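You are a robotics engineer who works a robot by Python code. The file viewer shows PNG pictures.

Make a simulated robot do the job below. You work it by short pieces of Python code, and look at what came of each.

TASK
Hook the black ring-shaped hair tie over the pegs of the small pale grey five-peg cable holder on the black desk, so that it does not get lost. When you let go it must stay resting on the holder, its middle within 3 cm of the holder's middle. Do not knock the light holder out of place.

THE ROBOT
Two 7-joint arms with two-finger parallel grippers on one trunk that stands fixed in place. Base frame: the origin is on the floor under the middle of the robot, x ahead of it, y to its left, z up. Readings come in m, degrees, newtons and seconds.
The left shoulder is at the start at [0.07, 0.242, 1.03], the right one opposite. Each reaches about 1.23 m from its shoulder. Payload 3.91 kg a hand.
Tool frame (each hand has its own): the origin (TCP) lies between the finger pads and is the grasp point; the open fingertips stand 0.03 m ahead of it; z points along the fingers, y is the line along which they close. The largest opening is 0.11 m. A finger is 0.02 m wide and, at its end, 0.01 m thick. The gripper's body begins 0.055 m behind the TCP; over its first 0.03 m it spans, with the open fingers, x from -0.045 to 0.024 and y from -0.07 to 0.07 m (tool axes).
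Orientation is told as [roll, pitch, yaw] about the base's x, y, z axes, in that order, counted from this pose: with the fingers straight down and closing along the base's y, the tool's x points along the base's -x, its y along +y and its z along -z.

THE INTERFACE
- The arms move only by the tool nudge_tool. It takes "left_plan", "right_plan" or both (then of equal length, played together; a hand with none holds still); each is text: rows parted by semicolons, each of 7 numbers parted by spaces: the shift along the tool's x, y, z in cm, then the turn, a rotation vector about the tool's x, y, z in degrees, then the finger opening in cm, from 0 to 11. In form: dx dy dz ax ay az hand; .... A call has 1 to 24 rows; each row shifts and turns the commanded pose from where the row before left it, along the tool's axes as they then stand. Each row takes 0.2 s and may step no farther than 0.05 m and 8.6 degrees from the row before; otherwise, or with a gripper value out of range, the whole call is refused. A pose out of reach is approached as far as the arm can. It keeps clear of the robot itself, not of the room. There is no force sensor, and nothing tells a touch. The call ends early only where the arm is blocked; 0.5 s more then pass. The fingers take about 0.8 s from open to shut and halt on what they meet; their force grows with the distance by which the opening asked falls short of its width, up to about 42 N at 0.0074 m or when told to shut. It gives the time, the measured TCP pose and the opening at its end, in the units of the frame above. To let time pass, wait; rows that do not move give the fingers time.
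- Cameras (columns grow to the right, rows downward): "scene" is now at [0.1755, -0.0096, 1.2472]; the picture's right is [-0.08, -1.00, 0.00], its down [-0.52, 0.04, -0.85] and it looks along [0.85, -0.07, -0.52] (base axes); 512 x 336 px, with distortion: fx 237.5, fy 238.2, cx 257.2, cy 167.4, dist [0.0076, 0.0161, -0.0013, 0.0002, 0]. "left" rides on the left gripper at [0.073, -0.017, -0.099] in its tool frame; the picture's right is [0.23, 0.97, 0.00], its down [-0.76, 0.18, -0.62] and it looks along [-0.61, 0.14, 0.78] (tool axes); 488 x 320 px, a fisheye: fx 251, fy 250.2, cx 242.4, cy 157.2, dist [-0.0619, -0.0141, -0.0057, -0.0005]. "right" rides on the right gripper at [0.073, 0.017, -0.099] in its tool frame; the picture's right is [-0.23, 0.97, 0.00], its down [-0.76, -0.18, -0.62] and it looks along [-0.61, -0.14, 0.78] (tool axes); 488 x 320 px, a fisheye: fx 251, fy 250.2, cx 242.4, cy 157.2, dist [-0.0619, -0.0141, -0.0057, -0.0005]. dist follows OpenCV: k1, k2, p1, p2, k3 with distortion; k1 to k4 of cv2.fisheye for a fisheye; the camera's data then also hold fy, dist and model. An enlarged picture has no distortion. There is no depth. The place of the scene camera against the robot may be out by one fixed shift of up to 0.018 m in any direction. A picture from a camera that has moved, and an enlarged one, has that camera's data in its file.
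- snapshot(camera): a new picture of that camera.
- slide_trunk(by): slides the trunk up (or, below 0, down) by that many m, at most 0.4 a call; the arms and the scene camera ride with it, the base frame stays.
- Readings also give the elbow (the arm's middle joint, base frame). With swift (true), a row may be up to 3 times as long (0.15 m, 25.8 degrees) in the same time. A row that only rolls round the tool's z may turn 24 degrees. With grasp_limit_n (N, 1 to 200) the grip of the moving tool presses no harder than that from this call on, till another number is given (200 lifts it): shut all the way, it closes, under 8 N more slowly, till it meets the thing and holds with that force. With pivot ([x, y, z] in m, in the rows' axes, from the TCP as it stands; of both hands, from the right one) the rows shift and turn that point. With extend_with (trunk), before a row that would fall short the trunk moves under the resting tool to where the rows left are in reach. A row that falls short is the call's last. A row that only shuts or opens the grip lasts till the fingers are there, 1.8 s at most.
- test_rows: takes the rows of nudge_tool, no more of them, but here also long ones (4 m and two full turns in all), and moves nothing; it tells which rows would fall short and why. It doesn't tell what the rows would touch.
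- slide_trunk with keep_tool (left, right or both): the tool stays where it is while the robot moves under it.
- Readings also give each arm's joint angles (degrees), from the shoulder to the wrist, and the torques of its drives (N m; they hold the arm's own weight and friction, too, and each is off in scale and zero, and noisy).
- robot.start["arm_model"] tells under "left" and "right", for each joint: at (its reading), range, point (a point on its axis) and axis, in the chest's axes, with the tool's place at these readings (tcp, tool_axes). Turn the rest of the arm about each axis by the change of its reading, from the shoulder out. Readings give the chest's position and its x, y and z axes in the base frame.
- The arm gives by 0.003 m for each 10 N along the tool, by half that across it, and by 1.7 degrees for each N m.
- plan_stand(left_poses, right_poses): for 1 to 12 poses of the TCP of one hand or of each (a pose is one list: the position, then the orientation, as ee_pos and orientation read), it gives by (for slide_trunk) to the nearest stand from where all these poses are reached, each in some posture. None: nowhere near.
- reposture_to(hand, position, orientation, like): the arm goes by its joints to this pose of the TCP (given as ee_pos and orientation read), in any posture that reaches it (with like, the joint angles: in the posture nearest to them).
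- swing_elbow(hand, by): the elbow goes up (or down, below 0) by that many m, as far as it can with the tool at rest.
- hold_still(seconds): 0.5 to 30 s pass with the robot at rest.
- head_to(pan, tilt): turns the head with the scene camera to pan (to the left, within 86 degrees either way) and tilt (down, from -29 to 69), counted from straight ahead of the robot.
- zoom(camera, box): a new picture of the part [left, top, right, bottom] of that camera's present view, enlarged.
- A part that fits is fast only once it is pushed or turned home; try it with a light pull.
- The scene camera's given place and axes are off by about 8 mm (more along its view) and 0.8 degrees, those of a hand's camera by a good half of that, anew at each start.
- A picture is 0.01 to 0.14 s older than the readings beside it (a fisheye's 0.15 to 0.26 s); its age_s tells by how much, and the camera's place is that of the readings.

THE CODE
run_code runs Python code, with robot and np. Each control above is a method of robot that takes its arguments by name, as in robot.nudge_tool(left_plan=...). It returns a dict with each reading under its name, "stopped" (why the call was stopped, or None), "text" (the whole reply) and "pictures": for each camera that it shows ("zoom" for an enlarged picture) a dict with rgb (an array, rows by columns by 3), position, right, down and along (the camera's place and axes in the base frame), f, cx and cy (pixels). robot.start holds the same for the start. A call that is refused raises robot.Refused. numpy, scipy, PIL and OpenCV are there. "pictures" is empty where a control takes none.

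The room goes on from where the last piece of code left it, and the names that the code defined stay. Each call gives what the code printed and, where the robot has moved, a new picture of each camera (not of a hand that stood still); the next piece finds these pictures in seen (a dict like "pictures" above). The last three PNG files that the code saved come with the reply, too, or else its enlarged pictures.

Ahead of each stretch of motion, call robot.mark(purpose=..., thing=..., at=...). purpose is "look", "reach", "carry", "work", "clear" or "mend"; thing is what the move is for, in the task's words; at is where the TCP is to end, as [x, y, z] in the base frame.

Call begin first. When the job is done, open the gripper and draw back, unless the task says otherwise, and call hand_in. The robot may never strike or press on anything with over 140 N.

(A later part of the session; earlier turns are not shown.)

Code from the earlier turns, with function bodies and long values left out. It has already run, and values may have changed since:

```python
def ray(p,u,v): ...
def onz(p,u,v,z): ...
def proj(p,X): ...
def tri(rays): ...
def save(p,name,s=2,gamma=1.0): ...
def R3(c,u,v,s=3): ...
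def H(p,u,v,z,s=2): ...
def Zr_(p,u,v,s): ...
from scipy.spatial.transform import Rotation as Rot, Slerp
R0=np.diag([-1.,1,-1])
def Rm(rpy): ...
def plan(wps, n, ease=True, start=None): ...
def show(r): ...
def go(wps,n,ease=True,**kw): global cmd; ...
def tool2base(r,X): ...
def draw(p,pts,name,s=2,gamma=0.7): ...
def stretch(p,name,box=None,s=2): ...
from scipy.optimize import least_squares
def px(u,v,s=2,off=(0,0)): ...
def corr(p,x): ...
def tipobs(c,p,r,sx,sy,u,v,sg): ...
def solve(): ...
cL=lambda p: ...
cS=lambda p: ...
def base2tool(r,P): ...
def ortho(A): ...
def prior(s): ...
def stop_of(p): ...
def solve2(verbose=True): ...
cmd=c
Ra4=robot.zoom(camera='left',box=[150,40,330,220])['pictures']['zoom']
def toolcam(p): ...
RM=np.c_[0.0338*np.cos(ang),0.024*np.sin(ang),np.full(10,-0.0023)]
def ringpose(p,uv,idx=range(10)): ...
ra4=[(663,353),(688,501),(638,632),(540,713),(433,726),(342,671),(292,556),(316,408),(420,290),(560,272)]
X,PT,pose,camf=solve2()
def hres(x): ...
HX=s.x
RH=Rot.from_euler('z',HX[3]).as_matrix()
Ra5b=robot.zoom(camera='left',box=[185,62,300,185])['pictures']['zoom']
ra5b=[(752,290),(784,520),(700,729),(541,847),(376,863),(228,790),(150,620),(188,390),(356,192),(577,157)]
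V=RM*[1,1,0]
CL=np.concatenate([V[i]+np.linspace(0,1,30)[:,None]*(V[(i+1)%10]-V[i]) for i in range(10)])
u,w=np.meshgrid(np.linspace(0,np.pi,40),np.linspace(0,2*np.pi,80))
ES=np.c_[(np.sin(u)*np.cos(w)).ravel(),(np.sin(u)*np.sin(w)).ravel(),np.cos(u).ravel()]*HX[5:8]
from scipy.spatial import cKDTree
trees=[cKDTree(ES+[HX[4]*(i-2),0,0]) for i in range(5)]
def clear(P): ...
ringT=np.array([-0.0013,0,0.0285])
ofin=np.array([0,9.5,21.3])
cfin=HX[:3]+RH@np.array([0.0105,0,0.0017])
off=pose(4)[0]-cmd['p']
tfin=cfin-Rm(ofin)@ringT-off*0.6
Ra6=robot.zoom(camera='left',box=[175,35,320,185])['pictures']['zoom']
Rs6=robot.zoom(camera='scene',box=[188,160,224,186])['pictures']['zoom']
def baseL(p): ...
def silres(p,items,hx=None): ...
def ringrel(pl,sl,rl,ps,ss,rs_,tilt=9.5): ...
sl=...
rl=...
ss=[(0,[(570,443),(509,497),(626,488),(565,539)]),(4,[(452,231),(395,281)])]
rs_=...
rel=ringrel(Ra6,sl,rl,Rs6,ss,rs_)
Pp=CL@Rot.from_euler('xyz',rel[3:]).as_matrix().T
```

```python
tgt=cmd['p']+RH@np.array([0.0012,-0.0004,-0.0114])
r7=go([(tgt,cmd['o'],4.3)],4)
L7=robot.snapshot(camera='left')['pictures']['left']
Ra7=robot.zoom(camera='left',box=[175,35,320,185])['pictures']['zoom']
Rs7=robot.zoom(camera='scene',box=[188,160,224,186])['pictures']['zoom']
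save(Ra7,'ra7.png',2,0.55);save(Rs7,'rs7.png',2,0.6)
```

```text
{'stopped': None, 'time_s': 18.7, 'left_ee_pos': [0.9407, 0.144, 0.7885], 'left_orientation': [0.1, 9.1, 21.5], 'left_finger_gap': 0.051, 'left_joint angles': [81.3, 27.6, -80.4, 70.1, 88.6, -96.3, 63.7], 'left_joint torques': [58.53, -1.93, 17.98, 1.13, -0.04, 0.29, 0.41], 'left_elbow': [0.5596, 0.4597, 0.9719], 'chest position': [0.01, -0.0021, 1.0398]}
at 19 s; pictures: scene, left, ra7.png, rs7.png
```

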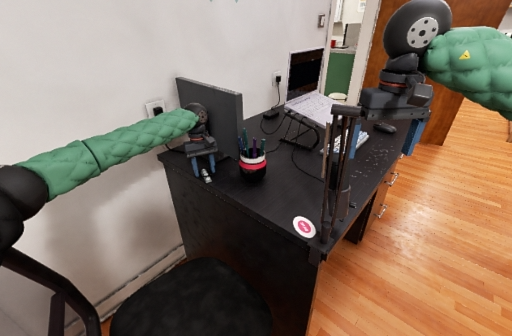

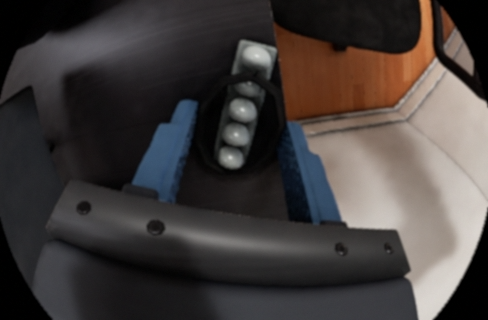

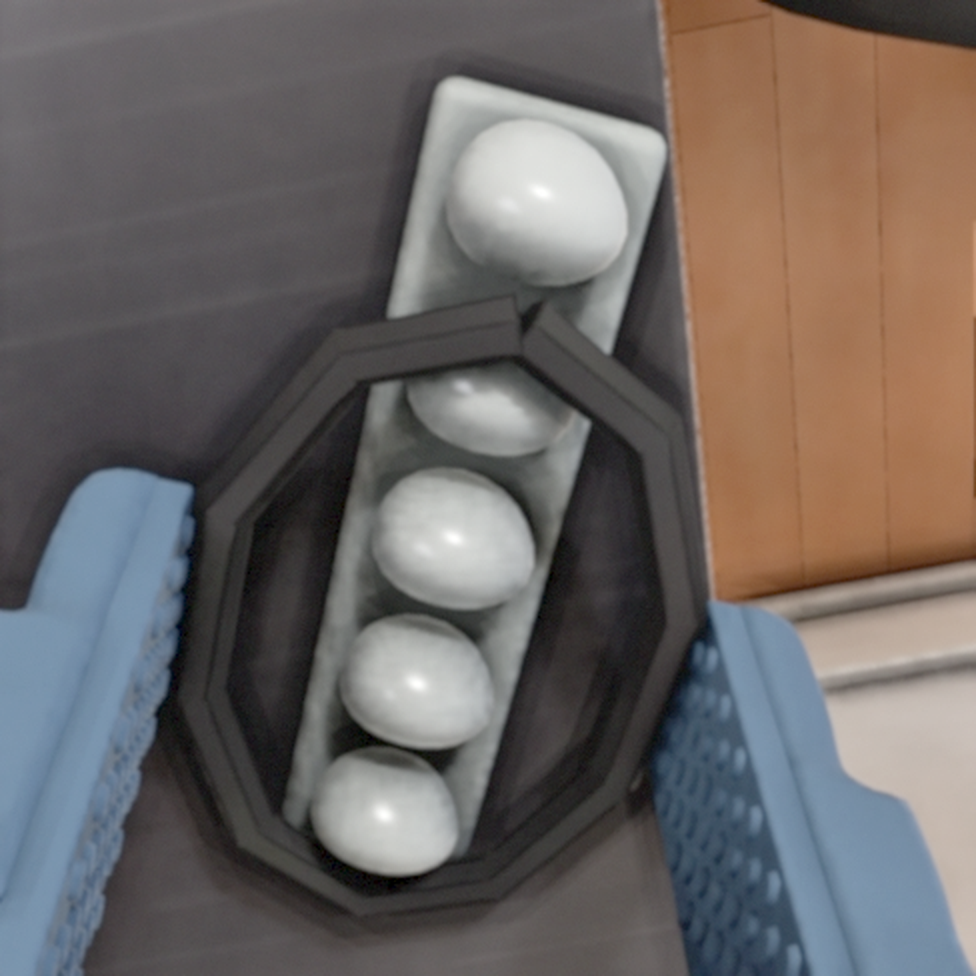

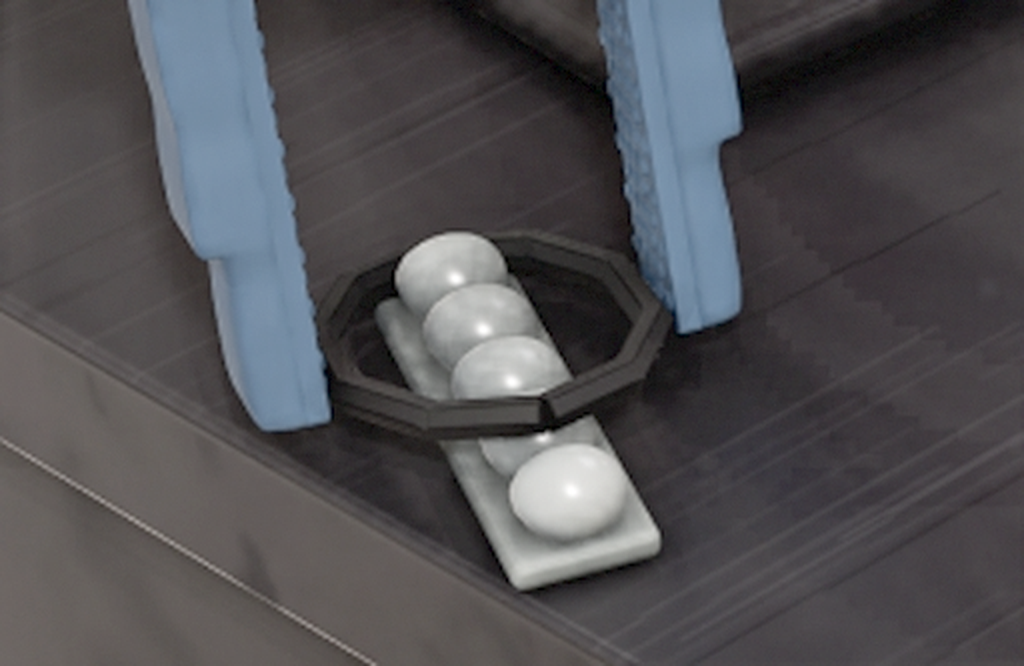

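```python
sl7=[(0,[(530,119),(446,198),(628,215),(552,286)]),(2,[(447,467),(372,530),(536,548),(463,610)]),(3,[(410,615),(340,672),(495,692),(427,749)]),(4,[(376,747),(311,808),(459,825),(393,877)])]
rs7=dict(enumerate([(427,403),(342,372),(326,321),(357,274),None,(535,235),(618,258),(653,306),(628,359),(546,397)]));rs7.pop(4)
rel=ringrel(Ra7,sl7,rl,Rs7,[(0,[(570,444),(509,497),(626,488),(565,539)]),(4,[(452,232),(395,281)])],rs7)
print(clear(CL@Rot.from_euler('xyz',rel[3:]).as_matrix().T+rel[:3])*1000)
```

```text
ring rel holder [0.0102 0.0001 0.0029] [ 1.3456 11.0654 -0.1058] cost 111.7803332996279 54 sd [0.0002 0.0001 0.0003] [ 0.0019  0.0001 -0.0012] [-0.0008 -0.001   0.0018]
[ 3.4603  1.4174 10.5983 11.7091  1.2876  0.2459  3.7872]
at 19 s; pictures: none, as the robot has not moved
```

```python
robot.mark(purpose='clear',thing='black hair tie on the cable holder',at=[0.82,0.16,0.93])
r8=robot.nudge_tool(left_plan='0 0 0 0 0 0 5.6; 0 0 0 0 0 0 6.4; 0 0 0 0 0 0 7.4');cmd['g']=7.4;show(r8)
Ra8=robot.zoom(camera='left',box=[175,35,320,185])['pictures']['zoom']
Rs8=robot.zoom(camera='scene',box=[188,160,224,186])['pictures']['zoom']
save(Ra8,'ra8.png',2,0.55);save(Rs8,'rs8.png',2,0.6)
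```

```text
{'stopped': None, 'time_s': 20.1, 'left_ee_pos': [0.9408, 0.1443, 0.7876], 'left_orientation': [0.0, 9.5, 21.5], 'left_finger_gap': 0.0738, 'left_joint angles': [81.1, 27.6, -80.3, 69.9, 88.8, -96.3, 63.5], 'left_joint torques': [58.87, -2.1, 17.68, 0.27, 0.08, 0.27, 0.5], 'left_elbow': [0.5591, 0.4638, 0.9689], 'chest position': [0.0102, -0.0021, 1.0397]}
at 20 s; pictures: scene, left, ra8.png, rs8.png
```

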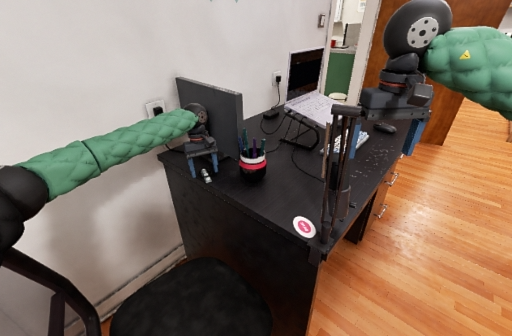

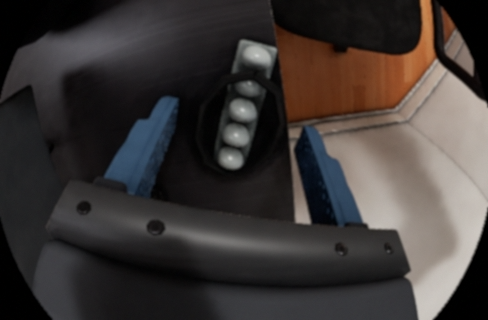

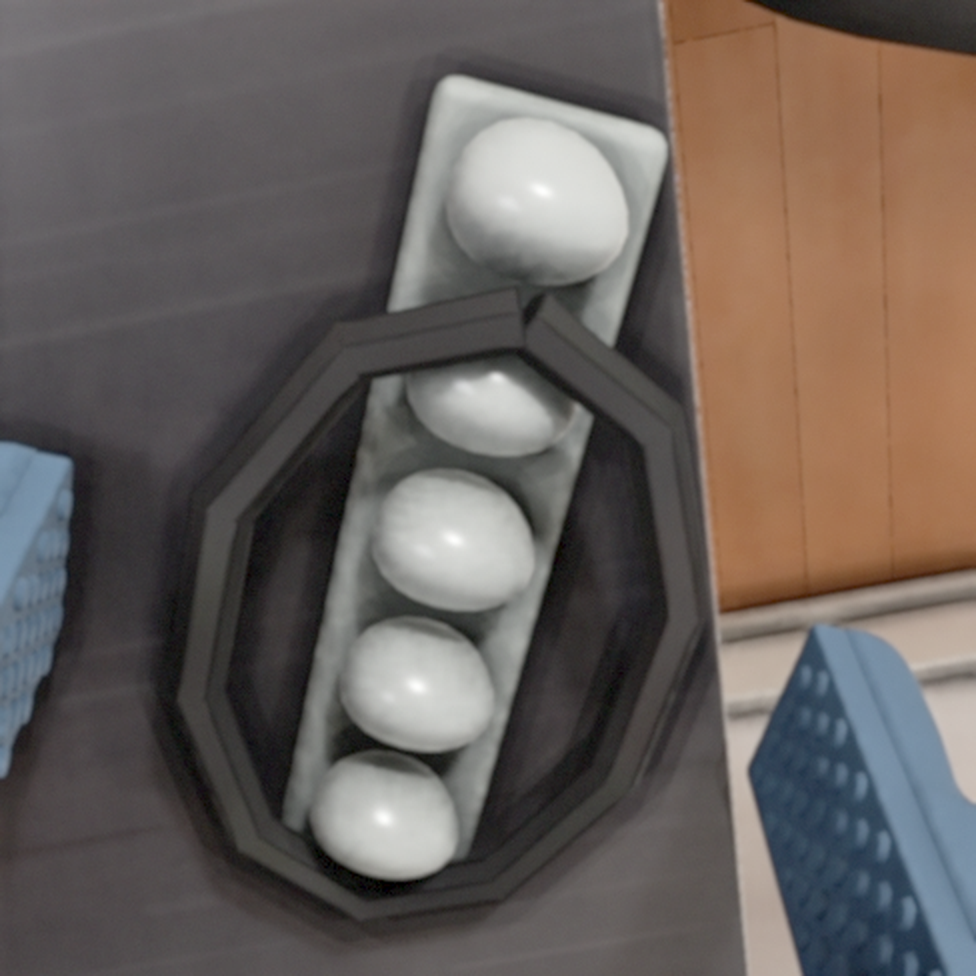

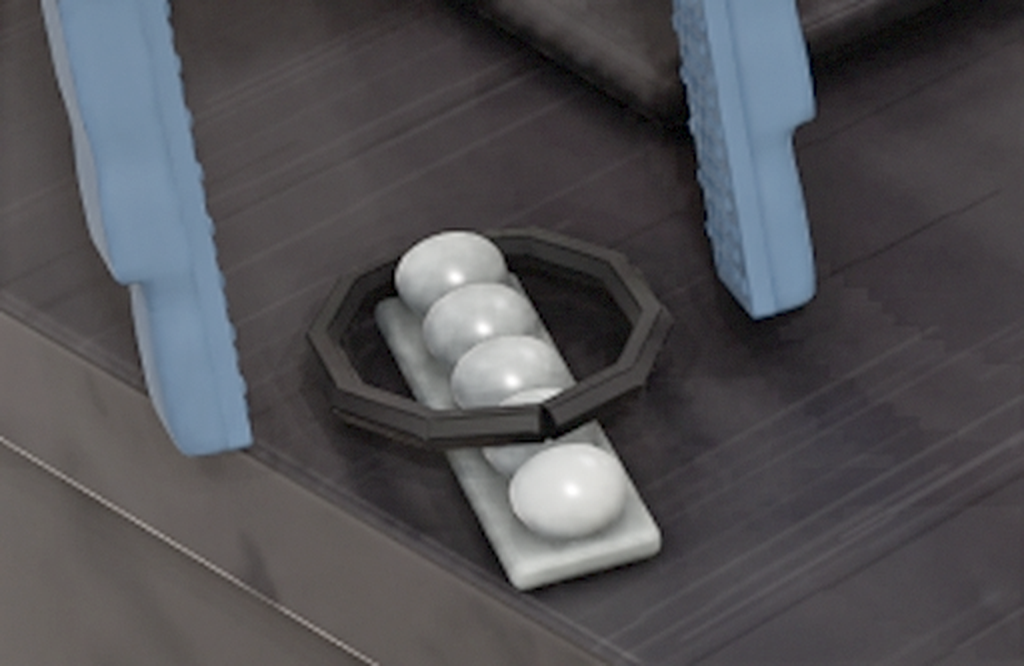

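```python
r9=go([(cmd['p']+[-0.002,0,0.045],[0,7,21.3],8.5),([0.82,0.16,0.93],[0,0,15],11)],8)
Rs9=robot.zoom(camera='scene',box=[188,160,224,186])['pictures']['zoom']
L9=robot.snapshot(camera='left')['pictures']['left'];uv=proj(baseL(L9),[HX[:3]])[0]
Ra9=robot.zoom(camera='left',box=[int(uv[0]-45),int(uv[1]-42),int(uv[0]+45),int(uv[1]+48)])['pictures']['zoom']
Z9=robot.zoom(camera='scene',box=[150,110,370,260])['pictures']['zoom']
save(Ra9,'ra9.png',2,0.55);save(Rs9,'rs9.png',2,0.6);save(Z9,'z9.png',2,0.8)
```

```text
{'stopped': None, 'time_s': 22.2, 'left_ee_pos': [0.8194, 0.1592, 0.9302], 'left_orientation': [0.1, -0.2, 15.1], 'left_finger_gap': 0.1082, 'left_joint angles': [87.2, 38.7, -76.4, 96.5, 88.4, -101.7, 72.4], 'left_joint torques': [50.76, -3.49, 19.57, -1.34, 0.03, 0.44, 0.39], 'left_elbow': [0.5142, 0.5497, 1.0221], 'chest position': [0.0097, -0.0008, 1.0372]}
at 22 s; pictures: scene, left, ra9.png, rs9.png, z9.png
```

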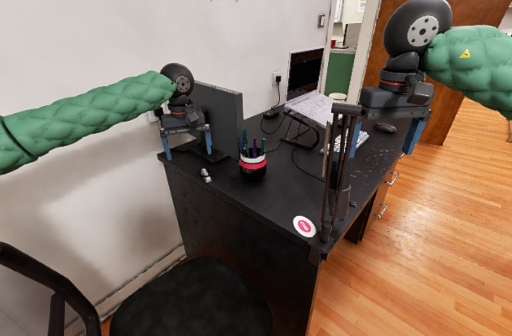

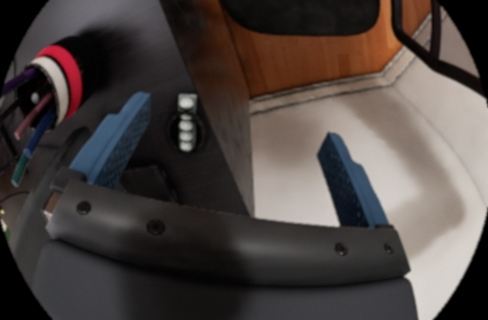

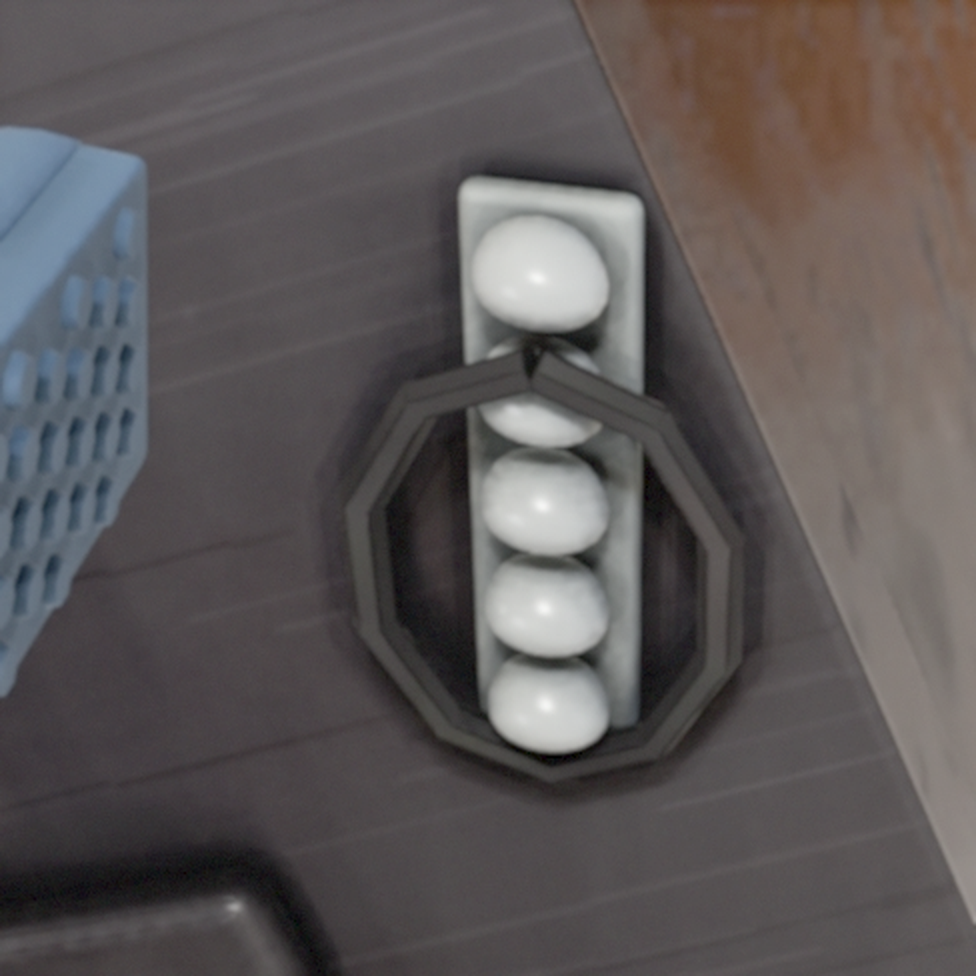

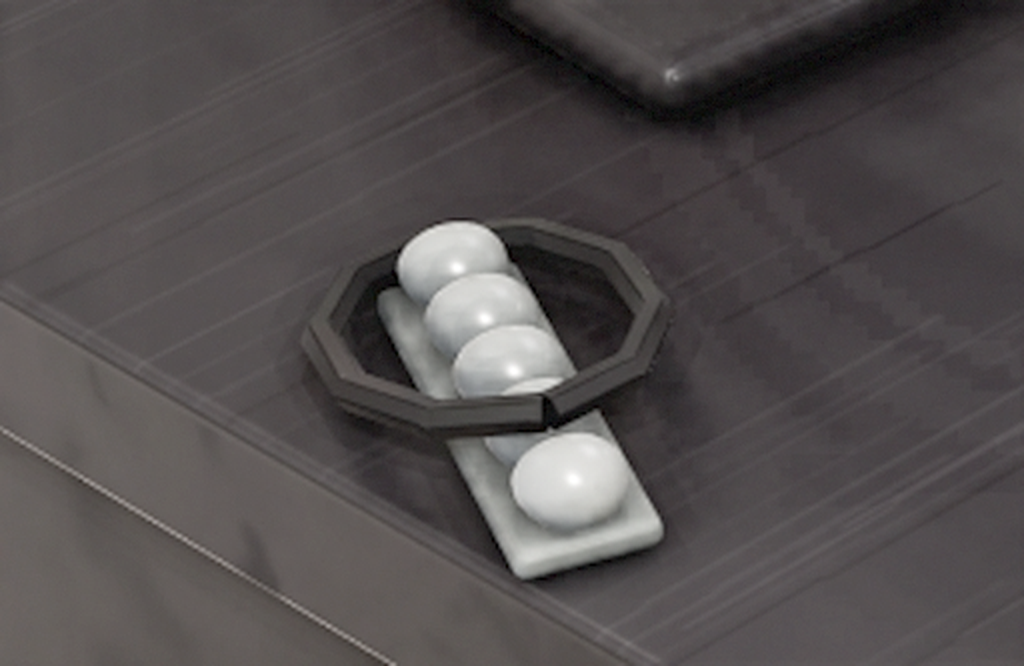

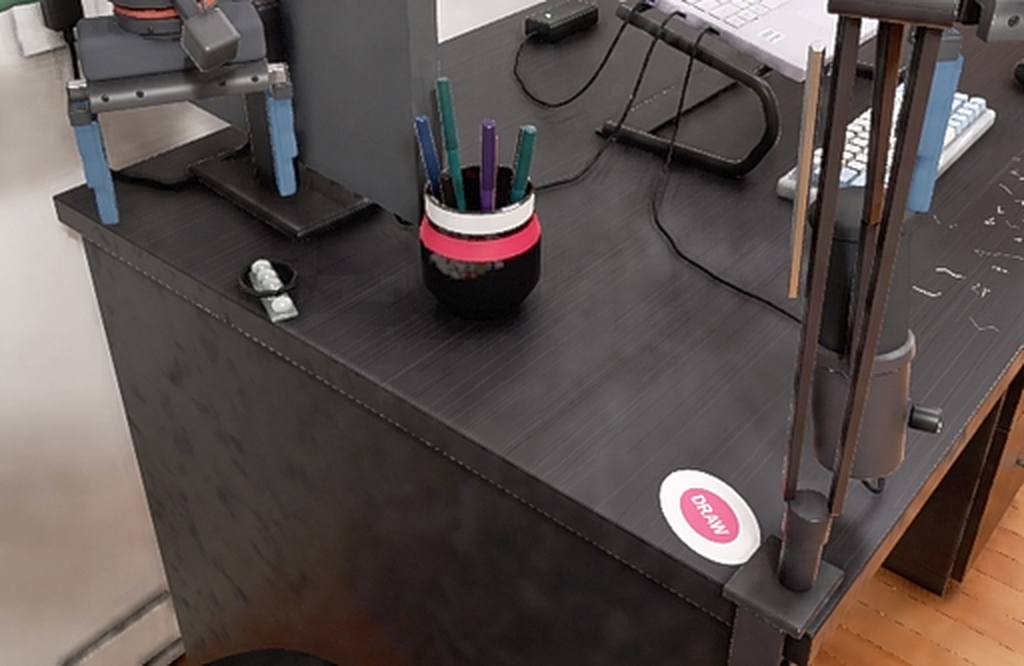

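```python
robot.hold_still(seconds=4)
Rs10=robot.zoom(camera='scene',box=[188,160,224,186])['pictures']['zoom']
Ra10=robot.zoom(camera='left',box=[int(uv[0]-45),int(uv[1]-42),int(uv[0]+45),int(uv[1]+48)])['pictures']['zoom']
save(Ra10,'ra10.png',2,0.55);save(Rs10,'rs10.png',2,0.6)
sl9=[(0,[(538,215),(472,275),(609,285),(546,333)]),(2,[(545,447),(483,503),(609,508),(548,556)]),(3,[(486,606),(609,610),(549,658)]),(4,[(488,704),(609,708),(551,754)])]
rl9=dict(enumerate([(653,430),(720,548),(716,668),(648,755),(550,774),(446,733),(371,636),(359,515),(420,410),(531,381)]))
rs9=dict(enumerate([(429,402),(342,375),(321,321)]));rs9.update({5:(533,224),6:(613,245),7:(650,293),8:(629,350),9:(548,394)})
rel=ringrel(Ra9,sl9,rl9,Rs9,[(0,[(572,433),(511,486),(628,477),(567,529)]),(4,[(455,221),(397,270)])],rs9)
print(clear(CL@Rot.from_euler('xyz',rel[3:]).as_matrix().T+rel[:3])*1000)
```

```text
ring rel holder [0.0105 0.0002 0.0025] [-1.0891  7.6322 -0.3152] cost 56.41842152445125 50 sd [0.0003 0.0001 0.0004] [-0.0004  0.0001 -0.0014] [-0.0012 -0.0003  0.002 ]
[ 1.8015 -0.2953 10.1998 11.9003  1.4107  1.7644  5.4095]
at 26 s; pictures: scene, ra10.png, rs10.png
```

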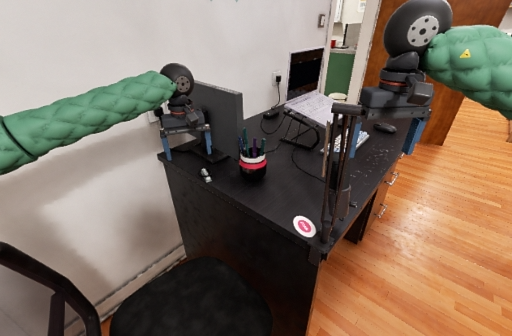

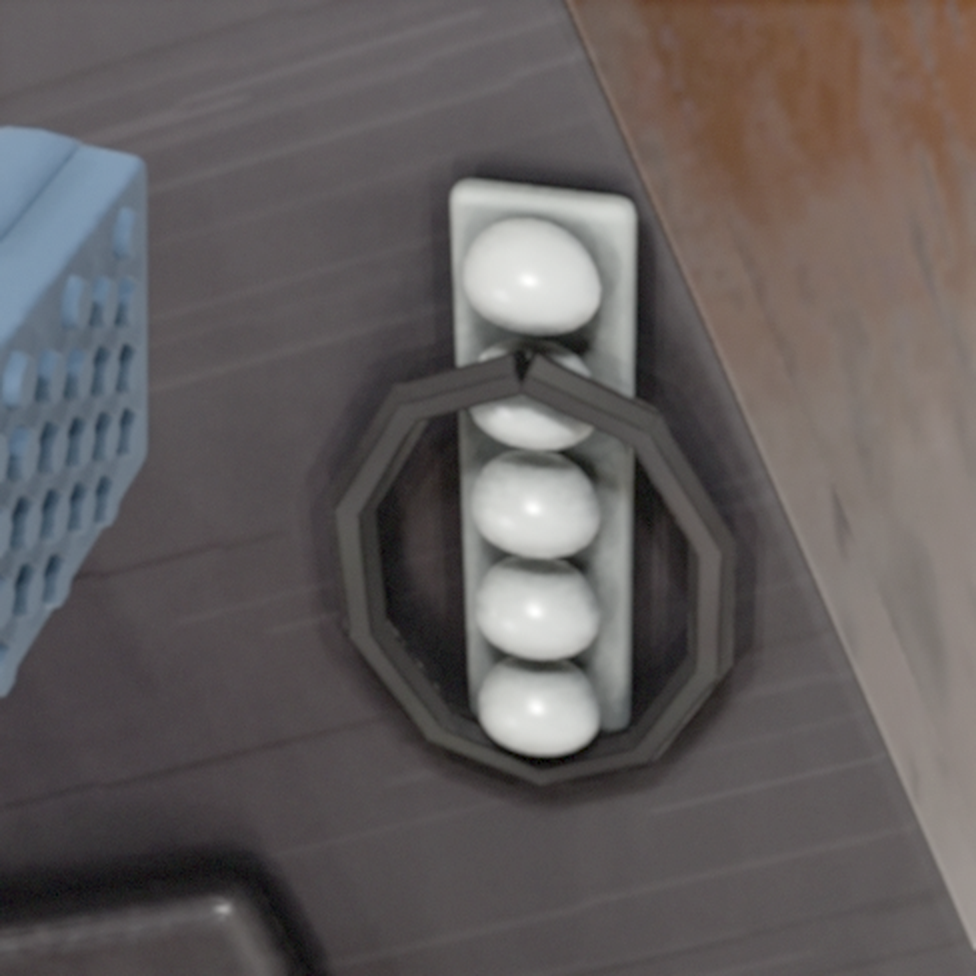

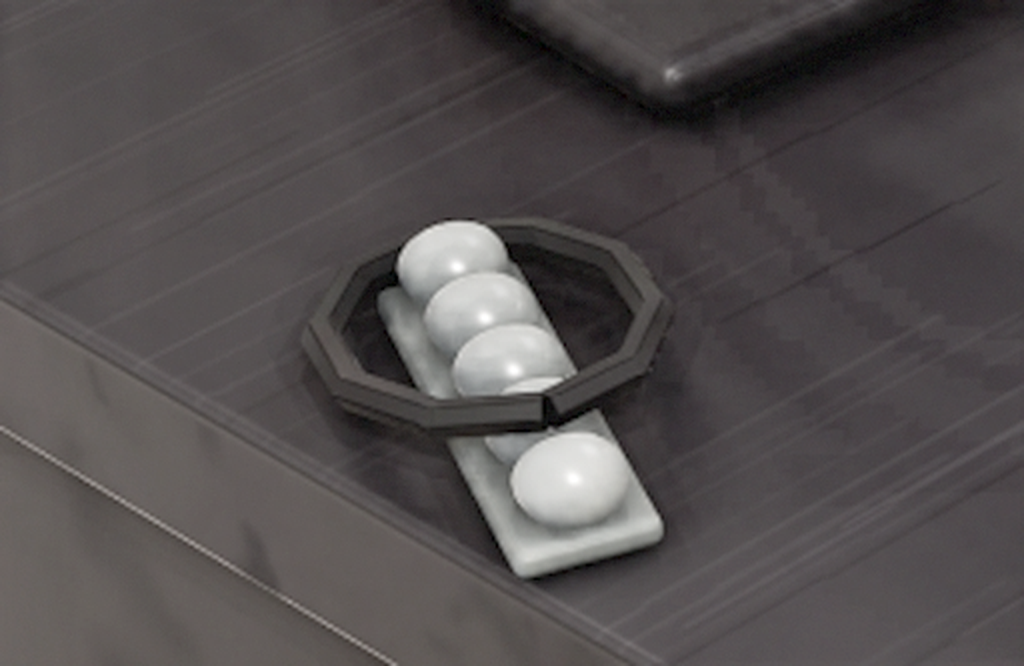

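Request:
hand_in()

```text
Handed in.
```

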